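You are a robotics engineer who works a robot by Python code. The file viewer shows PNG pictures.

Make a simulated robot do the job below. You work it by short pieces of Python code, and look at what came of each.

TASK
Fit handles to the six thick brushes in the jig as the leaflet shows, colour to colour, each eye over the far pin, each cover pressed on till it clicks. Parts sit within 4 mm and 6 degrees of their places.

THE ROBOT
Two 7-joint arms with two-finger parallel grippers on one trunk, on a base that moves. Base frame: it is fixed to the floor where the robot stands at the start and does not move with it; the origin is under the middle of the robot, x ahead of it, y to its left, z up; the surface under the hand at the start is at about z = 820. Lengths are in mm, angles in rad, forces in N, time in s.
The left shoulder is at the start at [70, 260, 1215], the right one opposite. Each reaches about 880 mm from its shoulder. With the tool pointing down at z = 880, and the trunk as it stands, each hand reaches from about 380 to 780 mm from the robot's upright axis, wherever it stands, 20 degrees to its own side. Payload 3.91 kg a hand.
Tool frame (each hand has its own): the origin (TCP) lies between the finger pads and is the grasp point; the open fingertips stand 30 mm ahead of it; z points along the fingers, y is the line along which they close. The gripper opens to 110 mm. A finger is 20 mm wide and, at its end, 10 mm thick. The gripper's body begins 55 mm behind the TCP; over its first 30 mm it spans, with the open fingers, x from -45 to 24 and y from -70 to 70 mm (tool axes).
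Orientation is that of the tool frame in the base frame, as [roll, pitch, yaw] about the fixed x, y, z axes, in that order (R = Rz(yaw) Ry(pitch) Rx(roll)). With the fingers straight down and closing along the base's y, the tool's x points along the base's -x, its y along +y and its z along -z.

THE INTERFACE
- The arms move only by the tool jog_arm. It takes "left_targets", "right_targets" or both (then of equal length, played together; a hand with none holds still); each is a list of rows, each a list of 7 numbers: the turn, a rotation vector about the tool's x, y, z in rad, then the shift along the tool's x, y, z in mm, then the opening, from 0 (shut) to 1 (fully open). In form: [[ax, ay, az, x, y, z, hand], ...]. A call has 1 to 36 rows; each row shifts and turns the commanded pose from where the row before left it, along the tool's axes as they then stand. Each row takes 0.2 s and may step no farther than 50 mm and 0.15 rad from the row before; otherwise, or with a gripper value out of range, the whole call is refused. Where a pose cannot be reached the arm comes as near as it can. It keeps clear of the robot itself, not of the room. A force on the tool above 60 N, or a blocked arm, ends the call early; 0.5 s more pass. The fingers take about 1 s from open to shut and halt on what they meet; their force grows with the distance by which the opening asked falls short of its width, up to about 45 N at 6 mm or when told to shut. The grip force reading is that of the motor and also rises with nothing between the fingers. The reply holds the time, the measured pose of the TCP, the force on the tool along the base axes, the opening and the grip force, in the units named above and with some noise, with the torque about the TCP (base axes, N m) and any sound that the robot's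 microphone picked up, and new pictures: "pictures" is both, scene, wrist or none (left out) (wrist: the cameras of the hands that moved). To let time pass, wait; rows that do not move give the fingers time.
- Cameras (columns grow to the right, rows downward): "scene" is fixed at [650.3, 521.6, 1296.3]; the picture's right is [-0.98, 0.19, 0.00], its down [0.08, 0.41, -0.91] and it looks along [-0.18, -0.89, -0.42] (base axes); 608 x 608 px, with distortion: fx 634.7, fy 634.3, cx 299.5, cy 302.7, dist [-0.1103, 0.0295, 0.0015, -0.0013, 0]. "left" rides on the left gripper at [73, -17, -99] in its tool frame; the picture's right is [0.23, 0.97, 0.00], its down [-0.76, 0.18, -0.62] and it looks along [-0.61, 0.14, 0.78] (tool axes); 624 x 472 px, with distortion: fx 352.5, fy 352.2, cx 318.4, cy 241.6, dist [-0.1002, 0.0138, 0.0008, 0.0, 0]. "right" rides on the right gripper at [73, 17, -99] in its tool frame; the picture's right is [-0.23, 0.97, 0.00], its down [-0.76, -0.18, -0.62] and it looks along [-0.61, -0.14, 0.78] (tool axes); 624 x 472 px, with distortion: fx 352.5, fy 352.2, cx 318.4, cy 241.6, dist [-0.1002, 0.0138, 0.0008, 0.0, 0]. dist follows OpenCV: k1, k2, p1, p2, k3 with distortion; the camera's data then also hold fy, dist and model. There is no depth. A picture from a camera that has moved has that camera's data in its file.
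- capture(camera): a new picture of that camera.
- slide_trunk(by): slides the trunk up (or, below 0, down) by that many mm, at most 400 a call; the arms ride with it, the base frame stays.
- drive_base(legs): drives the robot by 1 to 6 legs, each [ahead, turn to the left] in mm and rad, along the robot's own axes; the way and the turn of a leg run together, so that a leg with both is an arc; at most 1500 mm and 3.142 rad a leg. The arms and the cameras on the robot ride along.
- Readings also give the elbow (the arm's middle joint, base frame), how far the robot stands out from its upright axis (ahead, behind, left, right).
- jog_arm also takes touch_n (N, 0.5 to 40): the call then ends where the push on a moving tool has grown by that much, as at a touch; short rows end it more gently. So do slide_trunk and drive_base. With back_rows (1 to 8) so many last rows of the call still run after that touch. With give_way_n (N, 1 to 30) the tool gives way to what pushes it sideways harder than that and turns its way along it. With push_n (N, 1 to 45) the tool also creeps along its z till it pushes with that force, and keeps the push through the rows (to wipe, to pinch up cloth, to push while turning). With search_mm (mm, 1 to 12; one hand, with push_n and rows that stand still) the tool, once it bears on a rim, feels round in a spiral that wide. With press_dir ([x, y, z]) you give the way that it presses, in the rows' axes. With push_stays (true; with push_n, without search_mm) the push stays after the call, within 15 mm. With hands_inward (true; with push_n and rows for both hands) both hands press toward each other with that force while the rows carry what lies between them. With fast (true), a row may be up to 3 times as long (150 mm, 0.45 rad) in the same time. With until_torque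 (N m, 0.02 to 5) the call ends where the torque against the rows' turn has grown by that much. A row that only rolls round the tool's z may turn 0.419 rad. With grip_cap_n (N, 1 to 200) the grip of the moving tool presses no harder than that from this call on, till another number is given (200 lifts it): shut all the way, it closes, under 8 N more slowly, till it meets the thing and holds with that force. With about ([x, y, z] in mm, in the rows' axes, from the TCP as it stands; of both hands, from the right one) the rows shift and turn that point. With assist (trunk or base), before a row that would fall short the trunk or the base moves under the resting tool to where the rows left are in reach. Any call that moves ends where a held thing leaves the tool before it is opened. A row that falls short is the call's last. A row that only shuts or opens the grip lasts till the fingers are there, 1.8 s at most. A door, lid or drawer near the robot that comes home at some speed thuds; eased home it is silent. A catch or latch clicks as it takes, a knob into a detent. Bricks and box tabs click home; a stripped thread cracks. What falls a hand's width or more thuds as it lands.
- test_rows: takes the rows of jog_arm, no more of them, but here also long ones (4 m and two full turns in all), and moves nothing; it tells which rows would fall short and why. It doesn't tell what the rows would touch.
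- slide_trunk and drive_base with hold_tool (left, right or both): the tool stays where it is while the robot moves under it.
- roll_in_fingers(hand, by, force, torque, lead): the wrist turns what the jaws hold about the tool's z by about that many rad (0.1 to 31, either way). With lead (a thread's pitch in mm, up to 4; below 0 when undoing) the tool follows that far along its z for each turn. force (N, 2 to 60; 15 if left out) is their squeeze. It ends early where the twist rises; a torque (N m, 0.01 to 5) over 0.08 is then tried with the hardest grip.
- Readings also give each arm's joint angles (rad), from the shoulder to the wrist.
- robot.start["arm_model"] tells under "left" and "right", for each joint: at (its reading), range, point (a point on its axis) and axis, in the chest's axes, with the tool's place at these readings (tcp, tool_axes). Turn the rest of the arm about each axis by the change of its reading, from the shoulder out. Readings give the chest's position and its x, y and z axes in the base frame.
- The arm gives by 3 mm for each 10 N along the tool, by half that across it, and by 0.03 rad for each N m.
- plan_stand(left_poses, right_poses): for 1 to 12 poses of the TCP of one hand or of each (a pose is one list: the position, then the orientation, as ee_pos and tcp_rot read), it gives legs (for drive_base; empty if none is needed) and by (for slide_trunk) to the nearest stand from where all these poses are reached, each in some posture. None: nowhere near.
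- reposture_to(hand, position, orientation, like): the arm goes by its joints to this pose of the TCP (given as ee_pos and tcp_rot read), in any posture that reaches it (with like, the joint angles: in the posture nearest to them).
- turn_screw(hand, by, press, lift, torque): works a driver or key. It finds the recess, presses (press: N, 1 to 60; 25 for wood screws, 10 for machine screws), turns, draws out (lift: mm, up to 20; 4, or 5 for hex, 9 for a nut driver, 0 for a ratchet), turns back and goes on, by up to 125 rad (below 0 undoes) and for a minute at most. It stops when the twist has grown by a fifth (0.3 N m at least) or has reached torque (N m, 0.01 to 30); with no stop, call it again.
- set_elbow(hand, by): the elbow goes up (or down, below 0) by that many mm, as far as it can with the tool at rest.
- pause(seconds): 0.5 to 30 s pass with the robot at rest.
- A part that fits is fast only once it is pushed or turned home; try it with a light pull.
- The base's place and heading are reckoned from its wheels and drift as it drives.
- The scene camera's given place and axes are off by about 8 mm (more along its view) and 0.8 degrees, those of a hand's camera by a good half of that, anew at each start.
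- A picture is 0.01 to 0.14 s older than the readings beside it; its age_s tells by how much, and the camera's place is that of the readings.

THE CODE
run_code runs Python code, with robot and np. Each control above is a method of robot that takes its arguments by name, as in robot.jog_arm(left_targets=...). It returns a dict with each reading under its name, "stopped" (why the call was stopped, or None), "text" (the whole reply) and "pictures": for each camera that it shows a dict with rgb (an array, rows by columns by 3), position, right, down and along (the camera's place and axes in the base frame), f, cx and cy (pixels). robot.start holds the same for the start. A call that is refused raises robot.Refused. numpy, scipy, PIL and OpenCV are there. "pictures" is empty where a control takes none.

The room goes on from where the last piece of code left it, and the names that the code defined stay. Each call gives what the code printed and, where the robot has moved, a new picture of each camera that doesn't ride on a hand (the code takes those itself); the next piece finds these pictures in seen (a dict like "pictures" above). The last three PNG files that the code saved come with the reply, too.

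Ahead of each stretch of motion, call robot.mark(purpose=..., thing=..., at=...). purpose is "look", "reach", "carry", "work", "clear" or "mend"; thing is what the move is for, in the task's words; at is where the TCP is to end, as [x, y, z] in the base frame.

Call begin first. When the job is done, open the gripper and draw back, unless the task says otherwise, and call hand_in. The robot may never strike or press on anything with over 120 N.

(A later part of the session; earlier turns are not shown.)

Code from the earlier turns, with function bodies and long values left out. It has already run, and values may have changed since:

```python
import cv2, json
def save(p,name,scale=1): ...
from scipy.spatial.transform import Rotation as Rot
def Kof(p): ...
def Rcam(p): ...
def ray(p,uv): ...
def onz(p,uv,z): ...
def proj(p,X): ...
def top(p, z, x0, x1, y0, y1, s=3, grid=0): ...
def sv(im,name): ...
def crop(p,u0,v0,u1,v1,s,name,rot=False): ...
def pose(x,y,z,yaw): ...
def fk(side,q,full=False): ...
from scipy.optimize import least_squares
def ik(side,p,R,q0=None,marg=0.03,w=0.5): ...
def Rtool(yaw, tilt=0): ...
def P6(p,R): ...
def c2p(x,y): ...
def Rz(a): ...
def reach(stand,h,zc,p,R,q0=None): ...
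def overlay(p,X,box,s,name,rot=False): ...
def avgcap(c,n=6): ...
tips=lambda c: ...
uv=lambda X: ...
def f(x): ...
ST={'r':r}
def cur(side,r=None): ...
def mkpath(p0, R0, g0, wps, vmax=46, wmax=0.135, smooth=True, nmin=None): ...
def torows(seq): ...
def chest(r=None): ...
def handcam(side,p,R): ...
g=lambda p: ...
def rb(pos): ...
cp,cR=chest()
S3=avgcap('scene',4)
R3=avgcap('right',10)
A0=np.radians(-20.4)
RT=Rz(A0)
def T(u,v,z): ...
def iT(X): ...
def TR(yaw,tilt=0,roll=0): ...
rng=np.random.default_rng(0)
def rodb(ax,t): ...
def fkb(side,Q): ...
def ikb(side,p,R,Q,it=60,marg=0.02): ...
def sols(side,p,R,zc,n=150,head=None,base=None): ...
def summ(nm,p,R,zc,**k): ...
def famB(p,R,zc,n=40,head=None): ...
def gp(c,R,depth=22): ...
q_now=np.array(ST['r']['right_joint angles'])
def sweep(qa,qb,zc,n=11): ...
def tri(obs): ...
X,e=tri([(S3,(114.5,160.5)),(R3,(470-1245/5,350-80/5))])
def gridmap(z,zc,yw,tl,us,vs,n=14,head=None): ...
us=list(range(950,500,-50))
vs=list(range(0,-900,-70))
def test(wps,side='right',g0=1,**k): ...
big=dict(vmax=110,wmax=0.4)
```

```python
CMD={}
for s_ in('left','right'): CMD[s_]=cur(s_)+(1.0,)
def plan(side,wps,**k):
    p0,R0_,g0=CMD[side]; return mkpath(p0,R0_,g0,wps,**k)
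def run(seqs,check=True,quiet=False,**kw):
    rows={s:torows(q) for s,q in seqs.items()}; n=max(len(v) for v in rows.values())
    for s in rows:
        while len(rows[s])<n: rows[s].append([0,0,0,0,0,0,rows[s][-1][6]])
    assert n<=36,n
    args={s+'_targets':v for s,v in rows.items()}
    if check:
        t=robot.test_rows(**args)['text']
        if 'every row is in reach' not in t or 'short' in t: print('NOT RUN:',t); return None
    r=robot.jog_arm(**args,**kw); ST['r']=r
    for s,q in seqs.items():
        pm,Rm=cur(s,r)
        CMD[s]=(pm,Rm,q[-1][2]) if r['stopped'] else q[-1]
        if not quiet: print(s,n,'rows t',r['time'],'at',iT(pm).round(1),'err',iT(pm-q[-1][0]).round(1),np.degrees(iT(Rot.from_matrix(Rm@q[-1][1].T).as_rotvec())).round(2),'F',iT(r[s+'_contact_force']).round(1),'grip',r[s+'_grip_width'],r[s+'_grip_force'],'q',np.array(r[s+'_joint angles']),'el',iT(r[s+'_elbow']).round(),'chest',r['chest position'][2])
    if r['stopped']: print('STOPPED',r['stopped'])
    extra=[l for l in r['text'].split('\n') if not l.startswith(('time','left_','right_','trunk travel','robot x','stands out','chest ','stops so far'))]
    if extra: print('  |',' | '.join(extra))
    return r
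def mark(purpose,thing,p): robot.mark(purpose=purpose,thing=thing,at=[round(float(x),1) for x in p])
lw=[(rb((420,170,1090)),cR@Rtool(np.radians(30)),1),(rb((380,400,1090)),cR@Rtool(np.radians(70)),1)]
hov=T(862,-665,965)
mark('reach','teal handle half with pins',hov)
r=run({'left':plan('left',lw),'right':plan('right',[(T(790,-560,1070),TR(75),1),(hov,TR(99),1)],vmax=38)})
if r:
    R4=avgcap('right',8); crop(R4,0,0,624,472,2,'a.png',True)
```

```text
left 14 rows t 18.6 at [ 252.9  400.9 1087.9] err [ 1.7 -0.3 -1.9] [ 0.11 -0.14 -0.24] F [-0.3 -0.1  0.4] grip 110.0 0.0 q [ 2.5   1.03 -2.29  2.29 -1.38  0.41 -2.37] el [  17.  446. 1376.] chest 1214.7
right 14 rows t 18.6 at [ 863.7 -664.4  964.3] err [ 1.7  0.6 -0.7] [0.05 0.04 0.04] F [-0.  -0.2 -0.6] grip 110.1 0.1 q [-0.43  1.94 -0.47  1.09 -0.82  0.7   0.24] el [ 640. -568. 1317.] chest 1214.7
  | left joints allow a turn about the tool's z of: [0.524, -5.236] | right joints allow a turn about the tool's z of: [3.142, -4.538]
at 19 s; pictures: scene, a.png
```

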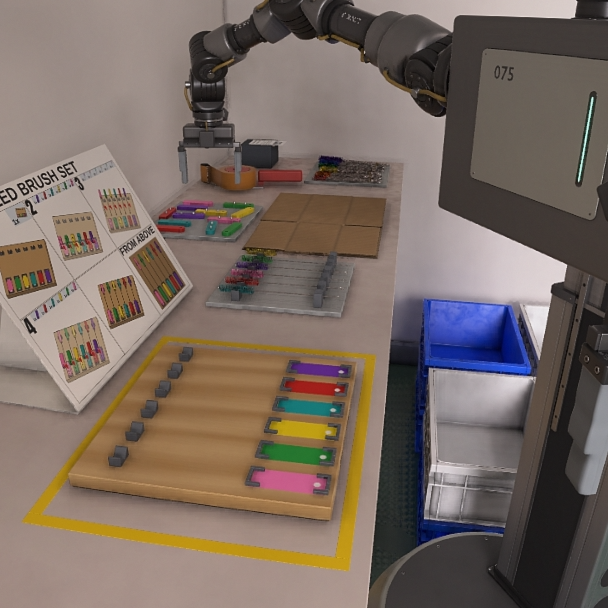

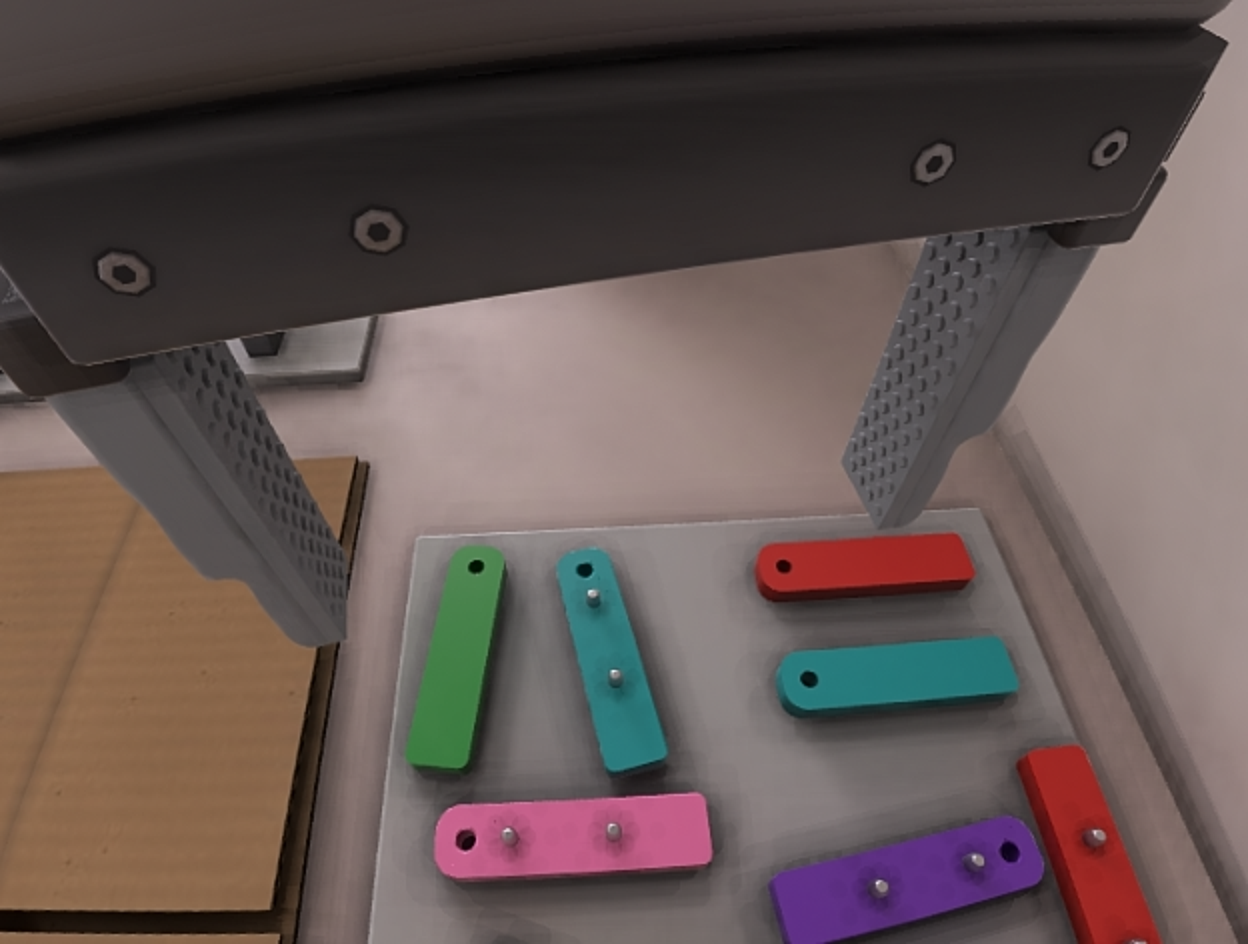

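```python
def r2p(x,y,s=2): return np.array([624-x/s-0.5,472-y/s-0.5])   # from rotated picture
def blob(p,g,rad=6,dark=True,ch=None):
    im=p['rgb'].astype(float); I=im.max(2) if dark else im.min(2)
    c=np.array(g,float)
    for _ in range(4):
        yy,xx=np.mgrid[0:I.shape[0],0:I.shape[1]]; d=np.hypot(xx-c[0],yy-c[1])
        bg=np.median(I[(d>rad-1)&(d<=rad+0.5)]); w=((bg-I) if dark else (I-bg))*(d<=rad)
        w=np.clip((w/w.max()-0.3)/0.4,0,1); c=np.array([(w*xx).sum(),(w*yy).sum()])/w.sum()
    return c
H3={'red_c':(1171,677),'teal_c':(1235,698),'teal_b':(1171,783),'green_c':(1167,848)}
H4={'red_c':(783,566),'teal_c':(808,679),'teal_b':(584,569),'green_c':(476,566),'pink_b':(465,840),'pur_b':(1010,851)}
h3={k:blob(R3,r2p(*v),4.5) for k,v in H3.items()}; h4={k:blob(R4,r2p(*v),7) for k,v in H4.items()}
for k in h3:
    X,e=tri([(R3,h3[k]),(R4,h4[k])]); print(k,iT(X),e)
def topT(p,z,u0,u1,v0,v1,s=5,grid=10):
    us=u1-(np.arange(int((u1-u0)*s))+0.5)/s; vs=v1-(np.arange(int((v1-v0)*s))+0.5)/s
    Vv,Uu=np.meshgrid(vs,us)
    m=proj(p,np.c_[Uu.ravel(),Vv.ravel(),np.full(Uu.size,z)]@RT.T).reshape(Uu.shape+(2,)).astype(np.float32)
    im=np.ascontiguousarray(cv2.remap(p['rgb'],m[...,0],m[...,1],cv2.INTER_CUBIC))
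    if grid:
        for x in np.arange(np.ceil(u0/grid)*grid,u1,grid):
            r_=int((u1-x)*s); cv2.line(im,(0,r_),(8,r_),(255,255,0),1); cv2.putText(im,str(int(x)),(10,r_+4),0,0.38,(255,255,0),1)
        for y in np.arange(np.ceil(v0/grid)*grid,v1,grid):
            c_=int((v1-y)*s); cv2.line(im,(c_,0),(c_,8),(255,255,0),1); cv2.putText(im,str(int(y)),(c_-16,20),0,0.38,(255,255,0),1)
    return im
sv(topT(R4,838,780,1090,-760,-590,4.4),'a.png')
S4=avgcap('scene',8)
overlay(S4,None,(150,195,270,250),10,'b.png')
overlay(R4,None,(270,70,430,215),8,'c.png')
```

```text
red_c [ 928.9  -618.36  845.53] [array([-0. , -0.1]), array([-0.1,  0.1])]
teal_c [ 927.8  -660.57  846.37] [array([-0., -0.]), array([-0.1,  0. ])]
teal_b [ 858.04 -614.42  845.14] [array([0.1, 0.3]), array([ 0.4, -0.2])]
green_c [ 819.34 -610.17  844.57] [array([0.2, 0.6]), array([ 0.8, -0.4])]
at 19 s; pictures: a.png, b.png, c.png
```

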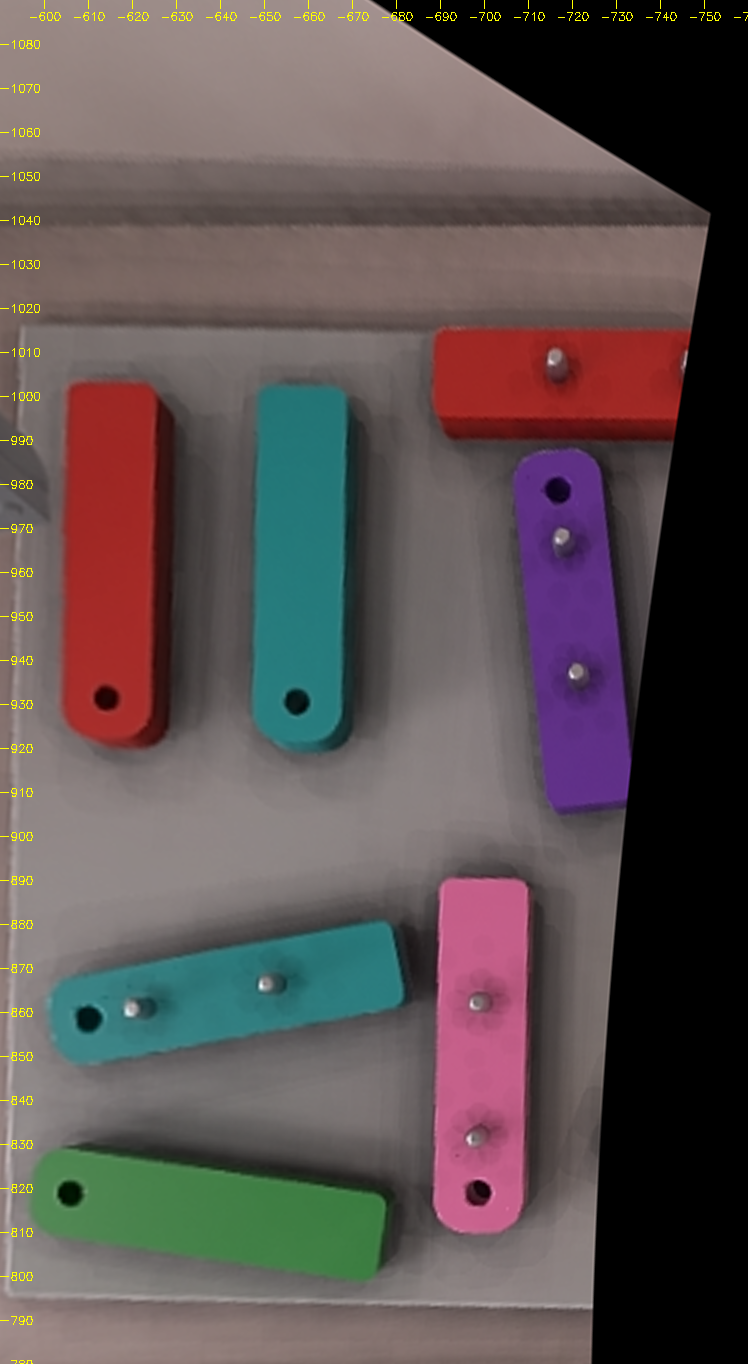

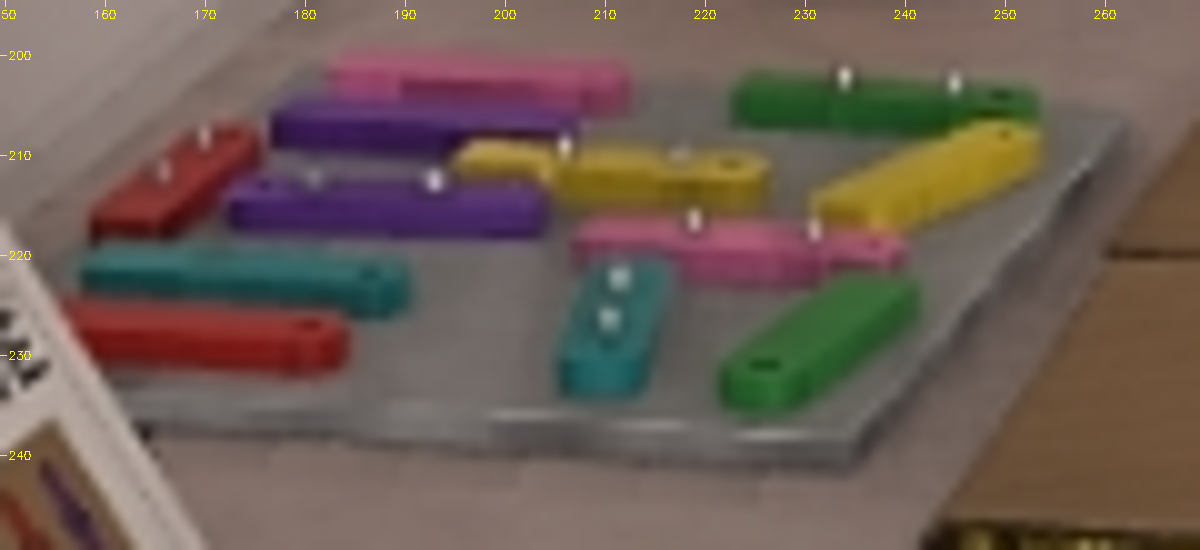

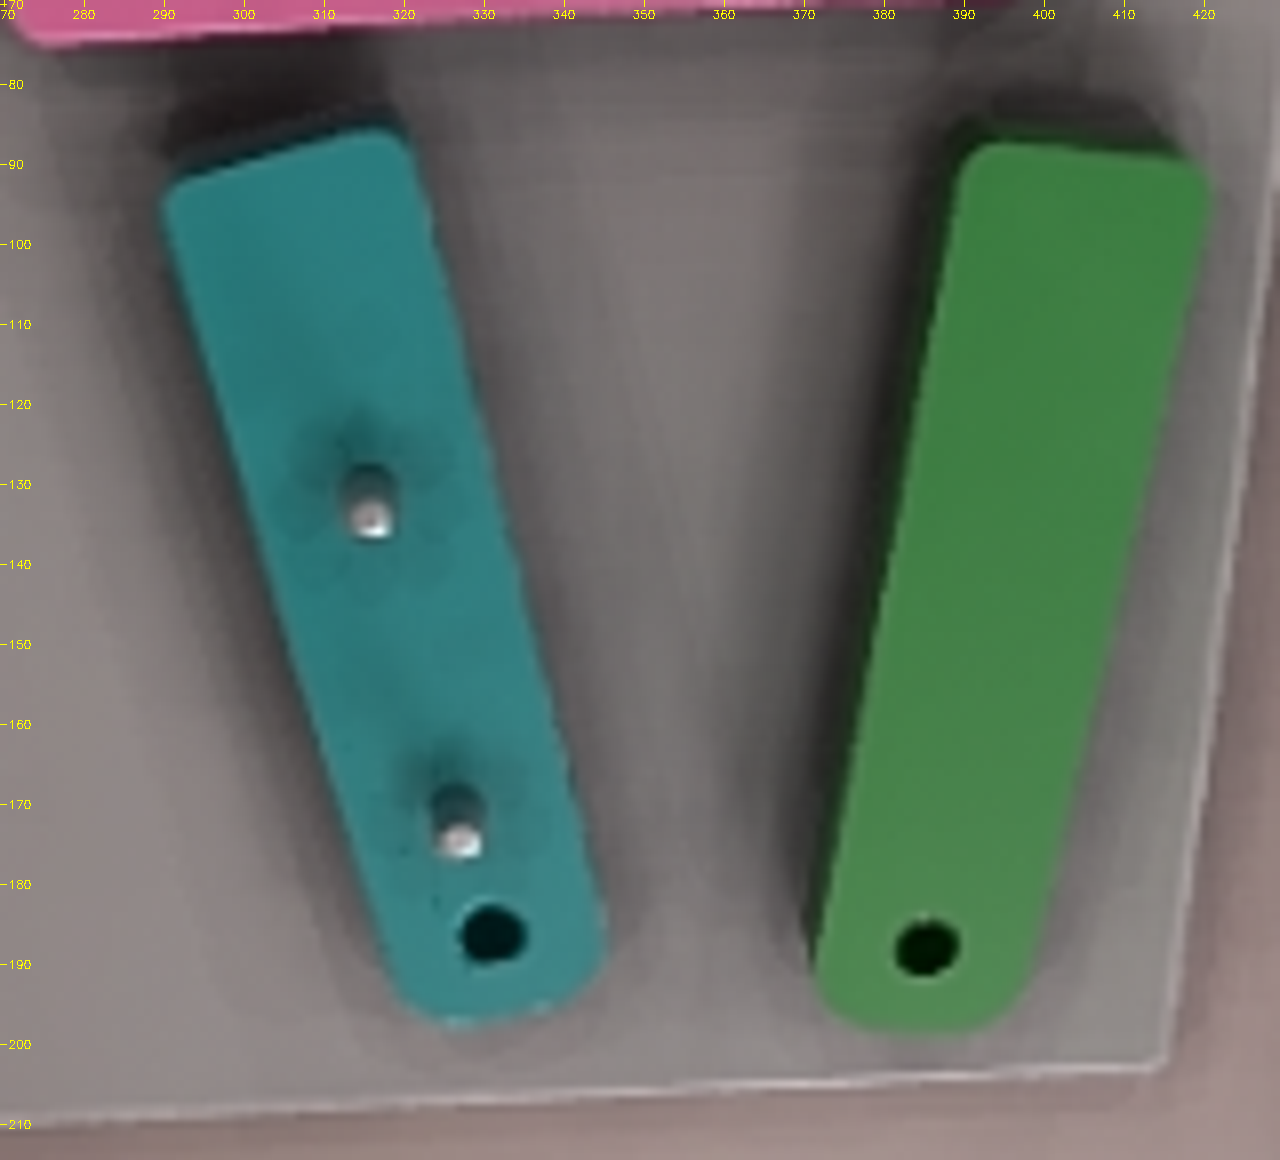

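```python
# nominal mount from the readings
def snap(n=6,side='right'):
    p=avgcap(side,n); return p
pm,Rm=cur('right')
print('mount pos',Rm.T@(R4['position']-pm)); print(Rm.T@Rcam(R4))
print(robot.capture(camera='right')['taken'],robot.capture(camera='right')['text'])
MP=np.array([73,17,-99.]); 
_al=np.array([-0.606,-0.141,0.7829]);_ri=np.array([-0.2264,0.974,0]);_dn=np.cross(_al,_ri); MR=np.array([_ri,_dn,_al]).T
u_,s_,vt_=np.linalg.svd(MR); MR=u_@vt_
CAL=np.zeros(6)
def toolpose(p):
    Rt=Rcam(p)@MR.T; return p['position']-Rt@MP,Rt
def fix(p,cal=None):
    cal=CAL if cal is None else cal
    t,Rt=toolpose(p); q=dict(p); Rc=Rt@MR@Rot.from_rotvec(cal[:3]).as_matrix()
    q['position']=t+Rt@(MP+cal[3:]); q['right'],q['down'],q['along']=Rc.T; return q
def fingerpts(p,w):
    t,Rt=toolpose(p)
    X=[(x,s*w/2,z) for s in(-1,1) for x in(-10,10) for z in np.arange(-50,31,5)]+[(x,s*w/2,30) for s in(-1,1) for x in(-5,0,5)]+[(10,s*(w/2+d),30) for s in(-1,1) for d in(5,10)]
    return np.array(X,float)@Rt.T+t
overlay(R4,fingerpts(R4,110.1),(60,190,220,370),7,'a.png')
overlay(R4,fingerpts(R4,110.1),(435,135,615,315),7,'b.png')
```

```text
mount pos [ 72.87  17.02 -98.76]
[[-0.23 -0.76 -0.61]
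 [ 0.97 -0.18 -0.14]
 [ 0.   -0.62  0.78]]
 taken
at 19 s; pictures: a.png, b.png
```

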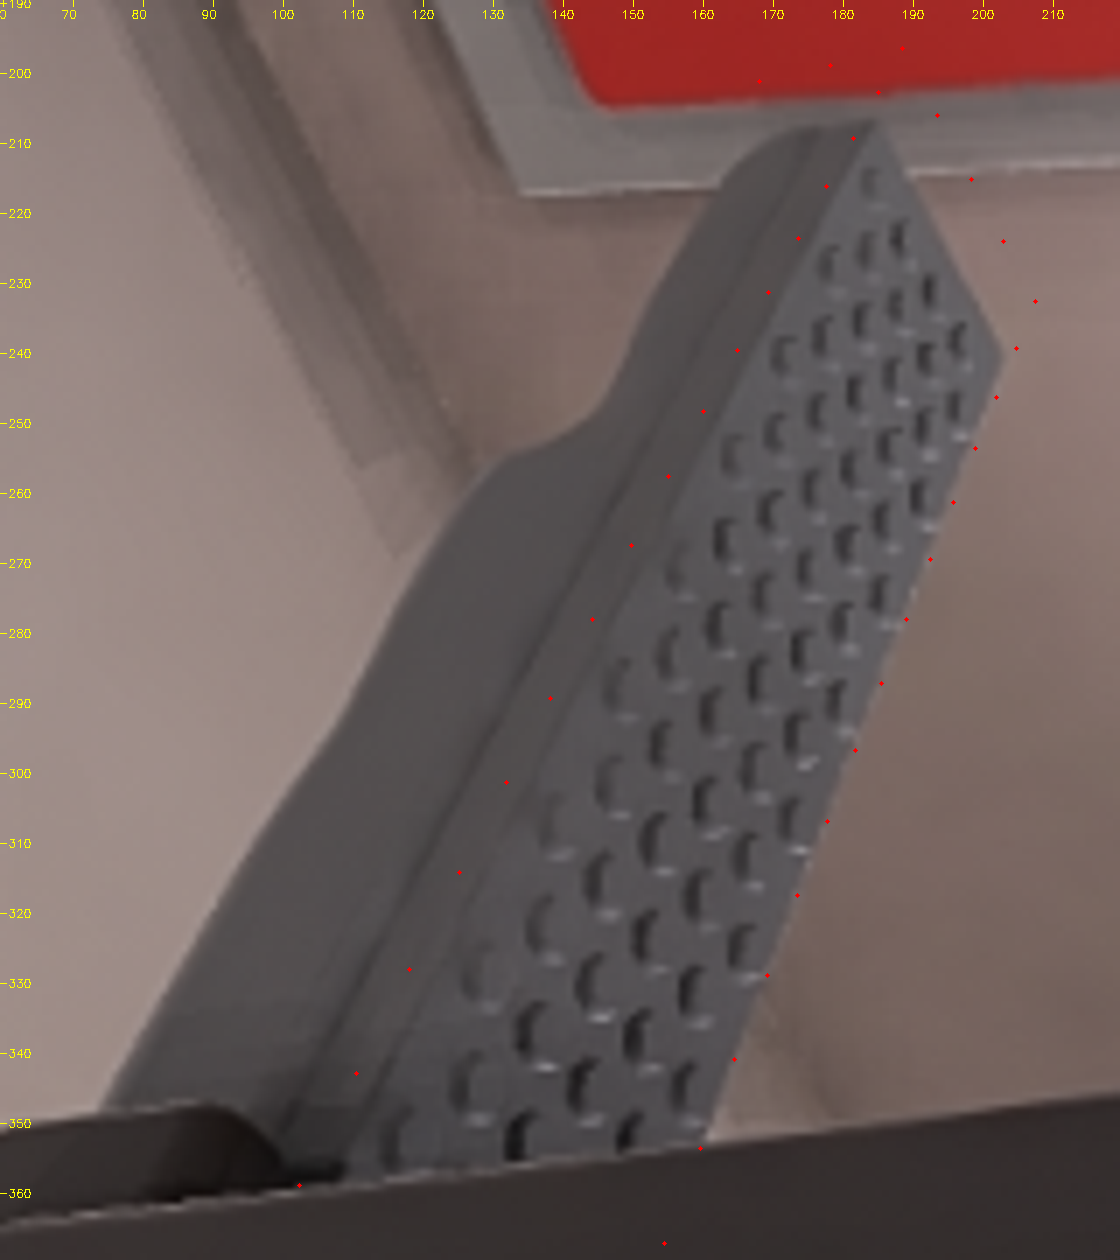

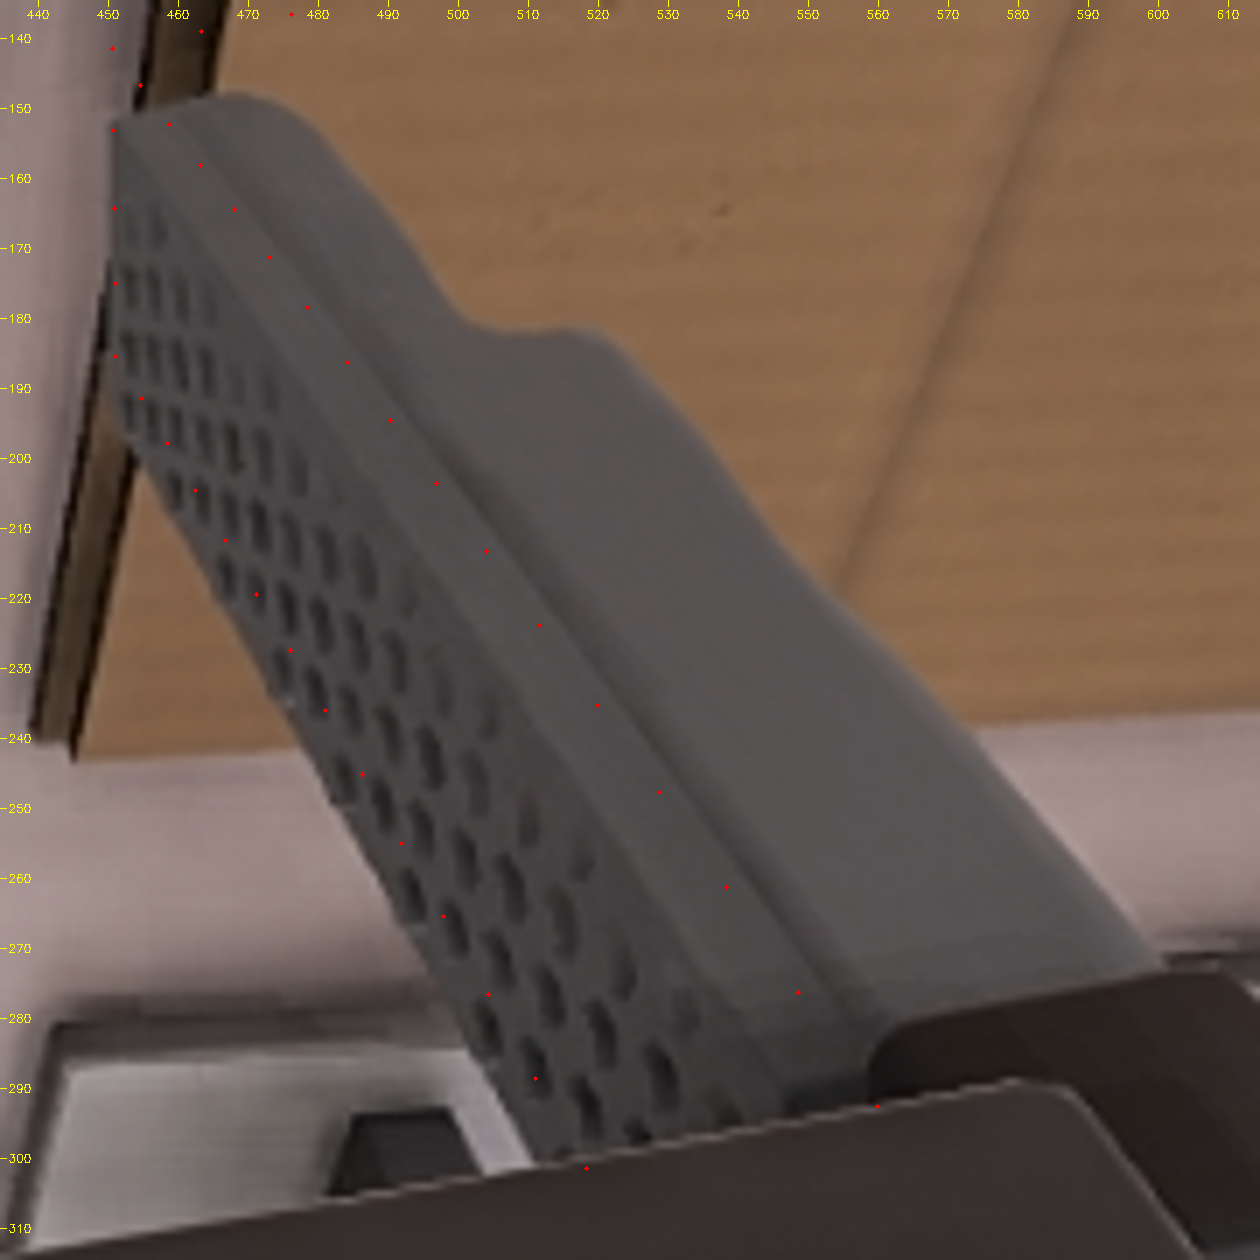

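```python
OBS=[]  # (picture, feature name, pixel, sigma)
for k in h3: OBS.append((R3,k,h3[k],0.3))
for k in h4: OBS.append((R4,k,h4[k],0.3))
FC=[((1,-1),(184.8,206.8)),((-1,-1),(203.2,240.5)),((1,1),(450.3,151.5)),((-1,1),(450.5,193.5))]
FE=[((-1,-1),(160.3,352.3)),((1,-1),(111.5,350)),((-1,1),(511.5,301.5)),((1,1),(548,288))]
FEAT={}
def calib(extra=None,verbose=True):
    global CAL
    names=sorted({o[1] for o in OBS if sum(x[1]==o[1] for x in OBS)>1})
    X0=[tri([(fix(o[0]),o[2]) for o in OBS if o[1]==n])[0] for n in names]
    obs=[o for o in OBS if o[1] in names]; pics={id(o[0]):o[0] for o in obs}; t4,Rt4=toolpose(R4)
    def f(x):
        cal=x[:6]*[.01,.01,.01,1,1,1]; hw,tz,gw=x[6:9]; X=dict(zip(names,x[9:].reshape(-1,3)))
        fp={i:fix(p,cal) for i,p in pics.items()}; q=fix(R4,cal); res=[x[:3]/0.6,x[3:6]/3.5,[(hw-10)/0.5,(tz-30)/0.4,(gw-55.05)/0.3]]
        for (sx,sy),px in FC: res.append((proj(q,t4+Rt4@[sx*hw,sy*gw,tz])[0]-px)/0.7)
        for (sx,sy),px in FE:
            d=ray(q,px)[0]; o=t4+Rt4@[sx*hw,sy*gw,0]; n=np.cross(d,Rt4[:,2]); res.append([(o-q['position'])@n/np.linalg.norm(n)/0.25])
        for p,n,px,sg in obs: res.append((proj(fp[id(p)],X[n])[0]-px)/sg)
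        if extra: res.append(extra(X))
        return np.concatenate(res)
    s=least_squares(f,np.r_[CAL/[.01,.01,.01,1,1,1],10,30,55,np.ravel(X0)])
    CAL=s.x[:6]*[.01,.01,.01,1,1,1]; C=np.linalg.inv(s.jac.T@s.jac); sd=np.sqrt(np.diag(C))
    for i,n in enumerate(names): FEAT[n]=s.x[9+3*i:12+3*i]
    print('rot deg',np.degrees(CAL[:3]),'pos',CAL[3:],'pad',s.x[6:9],'sd',sd[:6],'rms',np.sqrt(np.mean(s.fun**2)))
    if verbose:
        print('finger res',s.fun[9:21])
        for i,n in enumerate(names): print('  ',n,iT(FEAT[n]),sd[9+3*i:12+3*i])
    return s
s=calib()
```

```text
rot deg [0.06 0.42 0.09] pos [1.88 0.15 3.85] pad [ 9.6  29.95 55.1 ] sd [0.26 0.21 0.18 0.5  0.37 0.83] rms 0.4284719832482664
finger res [ 0.02 -0.63  0.28  0.57  0.09 -0.14  0.17 -0.05  0.1  -0.41  0.74 -1.18]
   green_c [ 817.3  -609.52  836.66] [0.37 0.65 0.97]
   red_c [ 928.5  -617.62  836.51] [0.3  0.48 1.18]
   teal_b [ 856.54 -613.72  836.76] [0.29 0.58 1.06]
   teal_c [ 927.79 -660.43  836.66] [0.31 0.43 1.29]
at 19 s; pictures: none, as the robot has not moved
```

```python
from scipy.ndimage import map_coordinates
from scipy.spatial import ConvexHull
def outline(Lh=40,Wh=10,r1=8,r2=2):
    pts=[]
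    def arc(cx,cy,r,a0,a1): return [(cx+r*np.cos(t),cy+r*np.sin(t)) for t in np.radians(np.linspace(a0,a1,6))]
    pts+=arc(Lh-r2,Wh-r2,r2,0,90)+arc(-Lh+r1,Wh-r1,r1,90,180)+arc(-Lh+r1,-Wh+r1,r1,180,270)+arc(Lh-r2,-Wh+r2,r2,270,360)
    return np.array(pts)
HX=-31.0
def body(H=10,**k):
    o=outline(**k); return np.r_[np.c_[o,np.zeros(len(o))],np.c_[o,np.full(len(o),-H)]]   # origin: centre of the top face
def silh(p,c,R,M,step=2.5):
    X=M@R.T+c; cc=(X-p['position'])@Rcam(p); h=ConvexHull(cc[:,:2]/cc[:,2:]).vertices; out=[];tg=[]
    for i,j in zip(h,np.roll(h,-1)):
        Ld=np.linalg.norm(M[j]-M[i]); n=max(1,int(Ld/step))
        for s in (np.arange(n)+0.5)/n: out.append(M[i]+(M[j]-M[i])*s); tg.append((M[j]-M[i])/Ld)
    return np.array(out),np.array(tg)
def edges(p,c,R,M,col,rad):
    m,tg=silh(p,c,R,M); a_=proj(p,m@R.T+c); b_=proj(p,(m+0.3*tg)@R.T+c); t=b_-a_; t/=np.linalg.norm(t,axis=1)[:,None]; n=np.c_[t[:,1],-t[:,0]]
    cen=a_.mean(0); n*=np.sign(((a_-cen)*n).sum(1))[:,None]
    ss=np.arange(-rad,rad+0.01,0.25); Pp=a_[:,None]+ss[None,:,None]*n[:,None]
    I=np.stack([map_coordinates(p['rgb'][...,k].astype(float),[Pp[...,1],Pp[...,0]],order=1,mode='nearest') for k in range(3)],-1)
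    ch=I-I.mean(-1,keepdims=True); d=col-col.mean(); d/=np.linalg.norm(d); sg=ch@d
    gr=sg[:,:-6]-sg[:,6:]; k=gr.argmax(1); ok=np.zeros(len(m),bool); off=np.zeros(len(m))
    for i in range(len(m)):
        if 1<k[i]<gr.shape[1]-2 and gr[i,k[i]]>6:
            lo,hi=max(0,k[i]-5),min(gr.shape[1],k[i]+6); w=np.clip(gr[i,lo:hi]-0.6*gr[i,k[i]],0,None); off[i]=(w*ss[3:-3][lo:hi]).sum()/w.sum(); ok[i]=True
    ok&=(a_[:,0]>rad)&(a_[:,0]<p['rgb'].shape[1]-rad)&(a_[:,1]>rad)&(a_[:,1]<p['rgb'].shape[0]-rad)
    return m[ok],(a_+off[:,None]*n)[ok],n[ok]
def colat(p,X):
    u=proj(p,X); u=u[(u[:,0]>0)&(u[:,0]<p['rgb'].shape[1]-1)&(u[:,1]>0)&(u[:,1]<p['rgb'].shape[0]-1)].round().astype(int)
    v=p['rgb'][u[:,1],u[:,0]].astype(float); s=np.ptp(v,axis=1); return np.median(v[s>=np.median(s)],0)
def fitpart(p,u,v,z,dr,H=10,size=False,rads=(9,5,3.5),use=None,show=False):
    p=fix(p); x=np.array([u,v,dr,40,10.])
    pose=lambda x:(T(x[0],x[1],z),Rz(A0+np.radians(x[2])))
    M=body(H); c,R=pose(x); col=colat(p,np.array([(i,j,0) for i in range(-30,36,5) for j in(-5,0,5)])@R.T+c)
    for rad in rads:
        c,R=pose(x); m,e,n=edges(p,c,R,M*[x[3]/40,x[4]/10,1],col,rad); m=m/[x[3]/40,x[4]/10,1]
        if use is not None: k=use(m); m,e,n=m[k],e[k],n[k]
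        def f(y):
            c,R=pose(y); return np.r_[((proj(p,(m*[y[3]/40,y[4]/10,1])@R.T+c)-e)*n).sum(1),(y[3:]-[40,10])*(0.1 if size else 30)]
        s=least_squares(f,x,loss='cauchy',f_scale=0.6); x=s.x
    c,R=pose(x); hw=c+R@[HX,0,0]; hp=proj(p,hw)[0]; out=''
    if 8<hp[0]<615 and 8<hp[1]<463:
        sc=352/np.linalg.norm(hw-p['position']); b=blob(p,hp,5*sc); hh=onz(p,b,z)[0]; out=f' hole in part {(R.T@(hh-c))[:2]}'
    print('fit',x,'n',len(m),'med',np.median(np.abs(s.fun[:-2])).round(2),out)
    return x[:3]
ZT=836.6
PT={}
for k,g_ in {'teal_b':(862,-644,-80),'green_c':(813,-640,-97),'pink_b':(849,-701,0),'red_c':(959,-618,0),'teal_c':(959,-661,0),'pur_b':(945,-722,186),'red_b':(1003,-729,90)}.items():
    print(k,end=' '); PT[k]=fitpart(R4,g_[0],g_[1],ZT,g_[2],size=k not in('red_b',))
def drawpart(p,x,z,H=10):
    p=fix(p); c,R=T(x[0],x[1],z),Rz(A0+np.radians(x[2])); m,_=silh(p,c,R,body(H),4); return m@R.T+c
overlay(fix(R4),np.vstack([drawpart(R4,x,ZT) for x in PT.values()]),(40,0,440,220),3.3,'a.png')
```

```text
teal_b fit [ 862.3  -642.73  -79.19   38.72    9.8 ] n 89 med 0.11  hole in part [-29.66  -0.21]
green_c fit [ 812.06 -638.69  -98.45   38.9     8.95] n 88 med 0.1  hole in part [-29.66   0.89]
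pink_b fit [ 848.35 -701.27   -0.86   40.11    9.49] n 91 med 0.14  hole in part [-30.64  -0.44]
red_c fit [ 959.58 -615.67   -1.06   39.47    7.41] n 83 med 0.09  hole in part [-31.06  -2.56]
teal_c fit [ 958.71 -659.31   -1.07   39.67    8.36] n 84 med 0.09  hole in part [-30.87  -1.67]
pur_b fit [ 945.36 -722.15  186.21   39.35    9.98] n 73 med 0.07  hole in part [-30.08  -0.17]
red_b fit [1001.76 -730.97   89.79   40.      9.46] n 61 med 0.06
at 19 s; pictures: a.png
```

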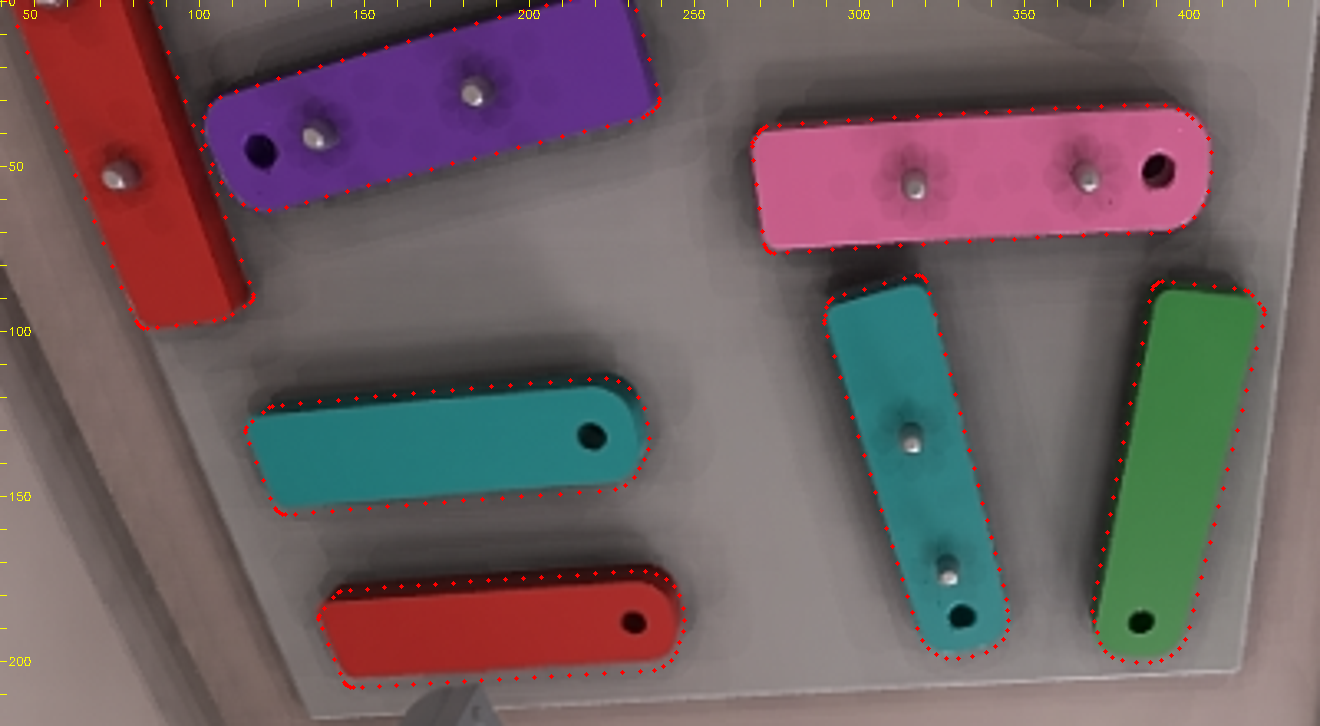

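```python
for k,g_ in PT.items():
    print(k,end=' '); PT[k]=fitpart(R4,g_[0],g_[1],ZT,g_[2],H=0.01,size=k not in('red_b',))
# side height from the red half's visible face, pins
q=fix(R4)
for k,pins in {'pink_b':[(369,54),(316.5,57)],'teal_b':[(327,174.5),(316,134.3)]}.items():
    x=PT[k]; c,R=T(x[0],x[1],ZT),Rz(A0+np.radians(x[2]))
    for z in [840,842,844]: print(k,z,[(R.T@(onz(q,px,z)[0]-c)).round(1) for px in pins])
overlay(q,None,(20,0,250,215),6,'a.png')
```

```text
teal_b fit [ 862.25 -643.87  -79.43   39.77   10.01] n 83 med 0.09  hole in part [-30.78  -0.08]
green_c fit [ 813.   -639.85  -98.19   39.78   10.01] n 83 med 0.09  hole in part [-30.67  -0.07]
pink_b fit [ 848.29 -701.87   -0.89   39.81   10.11] n 83 med 0.13  hole in part [-30.59   0.15]
red_c fit [ 958.89 -618.23   -0.87   39.8     9.97] n 82 med 0.1  hole in part [-30.42   0.1 ]
teal_c fit [ 958.18 -660.9    -0.9    39.84    9.96] n 82 med 0.07  hole in part [-30.37   0.02]
pur_b fit [ 944.68 -722.23  186.25   40.06    9.98] n 71 med 0.09  hole in part [-30.77  -0.16]
red_b fit [1001.16 -731.08   89.83   40.     10.01] n 58 med 0.13 
pink_b 840 [array([-17.6,   0.5,   3.4]), array([12.4,  0.7,  3.4])]
pink_b 842 [array([-17.4,   0.1,   5.4]), array([12.4,  0.3,  5.4])]
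pink_b 844 [array([-17.1,  -0.3,   7.4]), array([12.4, -0.1,  7.4])]
teal_b 840 [array([-18.9,   0.2,   3.4]), array([11.2,  0.1,  3.4])]
teal_b 842 [array([-17.9,  -0. ,   5.4]), array([11.9, -0.1,  5.4])]
teal_b 844 [array([-16.9,  -0.2,   7.4]), array([12.7, -0.3,  7.4])]
at 19 s; pictures: a.png
```

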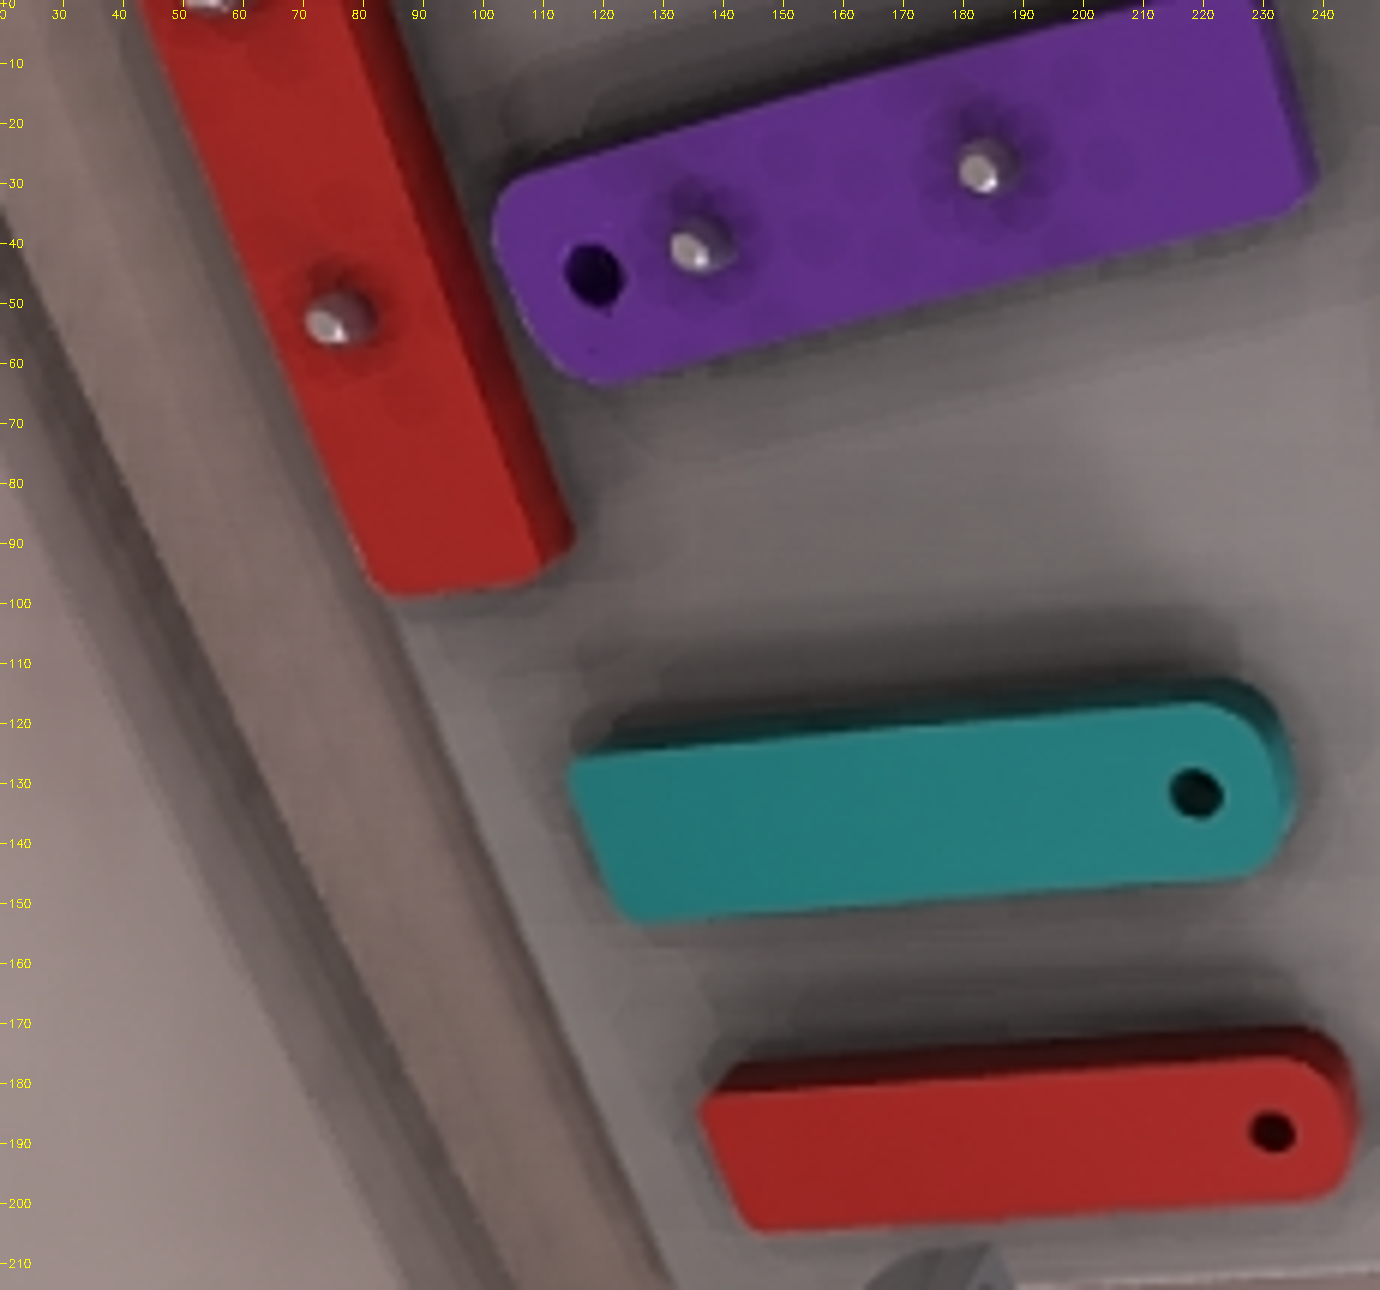

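```python
HX=-30.6
x=PT['red_c']; c,R=T(x[0],x[1],ZT),Rz(A0+np.radians(x[2]))
for H in [8,9,10]: print(H,proj(q,np.array([(-10,-10,0),(-10,-10,-H)])@R.T+c).tolist())
x=PT['red_b']; c,R=T(x[0],x[1],ZT),Rz(A0+np.radians(x[2]))
for H in [8,9,10]: print(H,proj(q,np.array([(20,10,0),(20,10,-H)])@R.T+c).tolist())
def prof(p,a_,b_,n=14):
    for s in np.linspace(0,1,n): 
        u=np.array(a_)+(np.array(b_)-np.array(a_))*s; print(u.round(1),[int(map_coordinates(p['rgb'][...,k].astype(float),[[u[1]],[u[0]]],order=1)[0]) for k in range(3)],end='; ')
    print()
prof(q,(204,167),(204,180)); prof(q,(92,64),(105,64))
x=PT['teal_b']; Rg=TR(x[2]+180); pg=T(x[0],x[1],ZT-7+30)
mark('reach','teal handle half with pins',pg)
r=run({'right':plan('right',[(pg+[0,0,28],Rg,38/110)],vmax=20)})
R5=snap(); crop(R5,0,0,624,472,2,'a.png',True)
PT5=fitpart(R5,x[0],x[1],ZT,x[2],H=0.01,size=True)
```

```text
8 [[200.8459124591533, 177.70546686307048], [203.66599186100433, 172.45863239105418]]
9 [[200.8459124591533, 177.70546686307048], [204.00919301417102, 171.8212162878788]]
10 [[200.8459124591533, 177.70546686307048], [204.35038298377282, 171.18777549039493]]
8 [[98.8612629200241, 62.651993086529075], [105.173174085054, 59.81648488712631]]
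9 [[98.8612629200241, 62.651993086529075], [105.93743648028806, 59.474592977461754]]
10 [[98.8612629200241, 62.651993086529075], [106.69638643059963, 59.13538490122315]]
[204. 167.] [62, 57, 56]; [204. 168.] [57, 52, 51]; [204. 169.] [49, 44, 44]; [204. 170.] [50, 45, 44]; [204. 171.] [48, 40, 39]; [204. 172.] [45, 30, 30]; [204. 173.] [39, 16, 15]; [204. 174.] [46, 17, 17]; [204. 175.] [52, 19, 18]; [204. 176.] [58, 16, 15]; [204. 177.] [79, 17, 15]; [204. 178.] [131, 40, 37]; [204. 179.] [162, 50, 46]; [204. 180.] [165, 43, 40]; 
[92. 64.] [157, 38, 34]; [93. 64.] [158, 38, 35]; [94. 64.] [159, 39, 36]; [95. 64.] [159, 39, 35]; [96. 64.] [160, 39, 36]; [97. 64.] [160, 39, 36]; [98. 64.] [159, 43, 40]; [99. 64.] [132, 29, 27]; [100.  64.] [100, 12, 12]; [101.  64.] [96, 20, 20]; [102.  64.] [92, 20, 20]; [103.  64.] [90, 19, 19]; [104.  64.] [88, 19, 19]; [105.  64.] [82, 18, 18]; 
right 6 rows t 20.1 at [ 862.3 -643.   887. ] err [ 0.   0.9 -0.6] [ 0.06  0.28 -0.21] F [0.2 0.6 0.3] grip 37.9 0.1 q [-0.7   1.86 -0.27  1.12 -0.7   0.59  0.32] el [ 648. -567. 1275.] chest 1214.7
  | right joints allow a turn about the tool's z of: [2.967, -4.189]
fit [ 861.73 -643.76  -79.32   39.86   10.01] n 83 med 0.13  hole in part [-30.78  -0.01]
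at 20 s; pictures: scene, a.png
```

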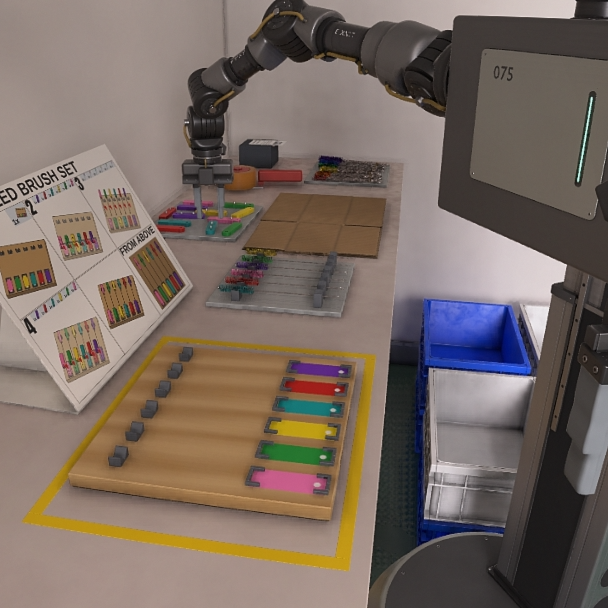

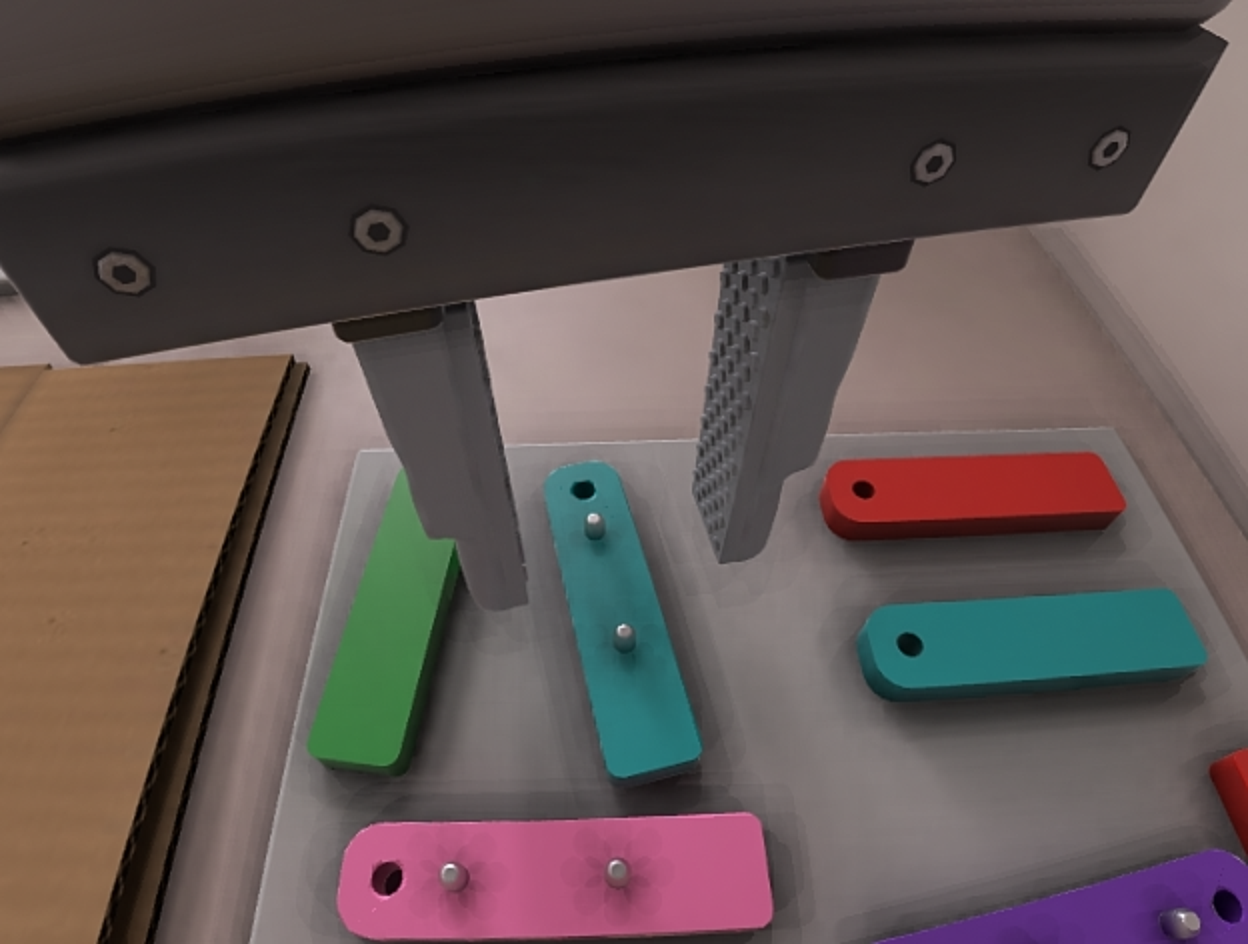

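```python
def addholes(p,names,z=None):
    q=fix(p)
    for k in names:
        X=FEAT[k] if k in FEAT else T(*PT[k][:2],ZT)+Rz(A0+np.radians(PT[k][2]))@[HX,0,0]
        hp=proj(q,X)[0]; sc=352/np.linalg.norm(X-q['position']); b=blob(p,hp,4.6*sc); OBS.append((p,k,b,0.3)); print(k,(b-hp).round(1),end='; ')
    print()
addholes(R5,['teal_b','red_c','teal_c','pink_b','pur_b']); s=calib()
ZT=float(np.mean([FEAT[k][2] for k in ['teal_b','red_c','teal_c']])); print(ZT)
x=fitpart(R5,*PT5[:2],ZT,PT5[2],H=0.01,size=True); PT['teal_b']=x
Rg=TR(x[2]+180); pg=T(x[0],x[1],ZT-6.8+30)
def hold(seq,g,n): return seq+[(seq[-1][0],seq[-1][1],g)]*n
sq=plan('right',[(pg,Rg,34/110)],vmax=10)
r=run({'right':hold(hold(sq,34/110,1),0,1)})
R6=snap(); crop(R6,150,30,470,330,3.5,'a.png',True)
```

```text
teal_b [1.  0.1]; red_c [0.8 0.2]; teal_c [1.  0.2]; pink_b [1.2 0.3]; pur_b [1.3 0.9]; 
rot deg [0.01 0.51 0.2 ] pos [2.17 0.02 3.7 ] pad [ 9.63 29.95 55.2 ] sd [0.12 0.09 0.12 0.44 0.21 0.78] rms 0.4894689451909973
finger res [-0.27 -0.32  0.09  0.85 -0.21 -0.42 -0.09 -0.35  0.59  0.14  0.96 -0.95]
   green_c [ 816.91 -608.92  836.06] [0.26 0.51 0.82]
   pink_b [ 817.94 -701.77  839.75] [0.4  0.59 1.94]
   pur_b [ 975.63 -718.69  835.19] [0.6  0.39 1.12]
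   red_c [ 928.4  -617.12  835.84] [0.27 0.38 0.86]
   teal_b [ 856.06 -613.14  836.17] [0.2  0.45 0.82]
   teal_c [ 927.75 -660.05  835.69] [0.28 0.36 0.91]
835.898205104227
fit [ 861.63 -643.37  -79.37   40.14   10.08] n 85 med 0.13  hole in part [-30.99  -0.01]
right 6 rows t 22.0 at [ 862.6 -642.   857.9] err [ 0.9  1.4 -1.2] [-0.04  0.2   0.13] F [ 0.5 -0.3  0.9] grip 18.8 45.0 q [-0.89  1.85 -0.15  1.08 -0.62  0.59  0.36] el [ 659. -562. 1256.] chest 1214.7
  | right joints allow a turn about the tool's z of: [2.967, -4.014]
at 22 s; pictures: scene, a.png
```

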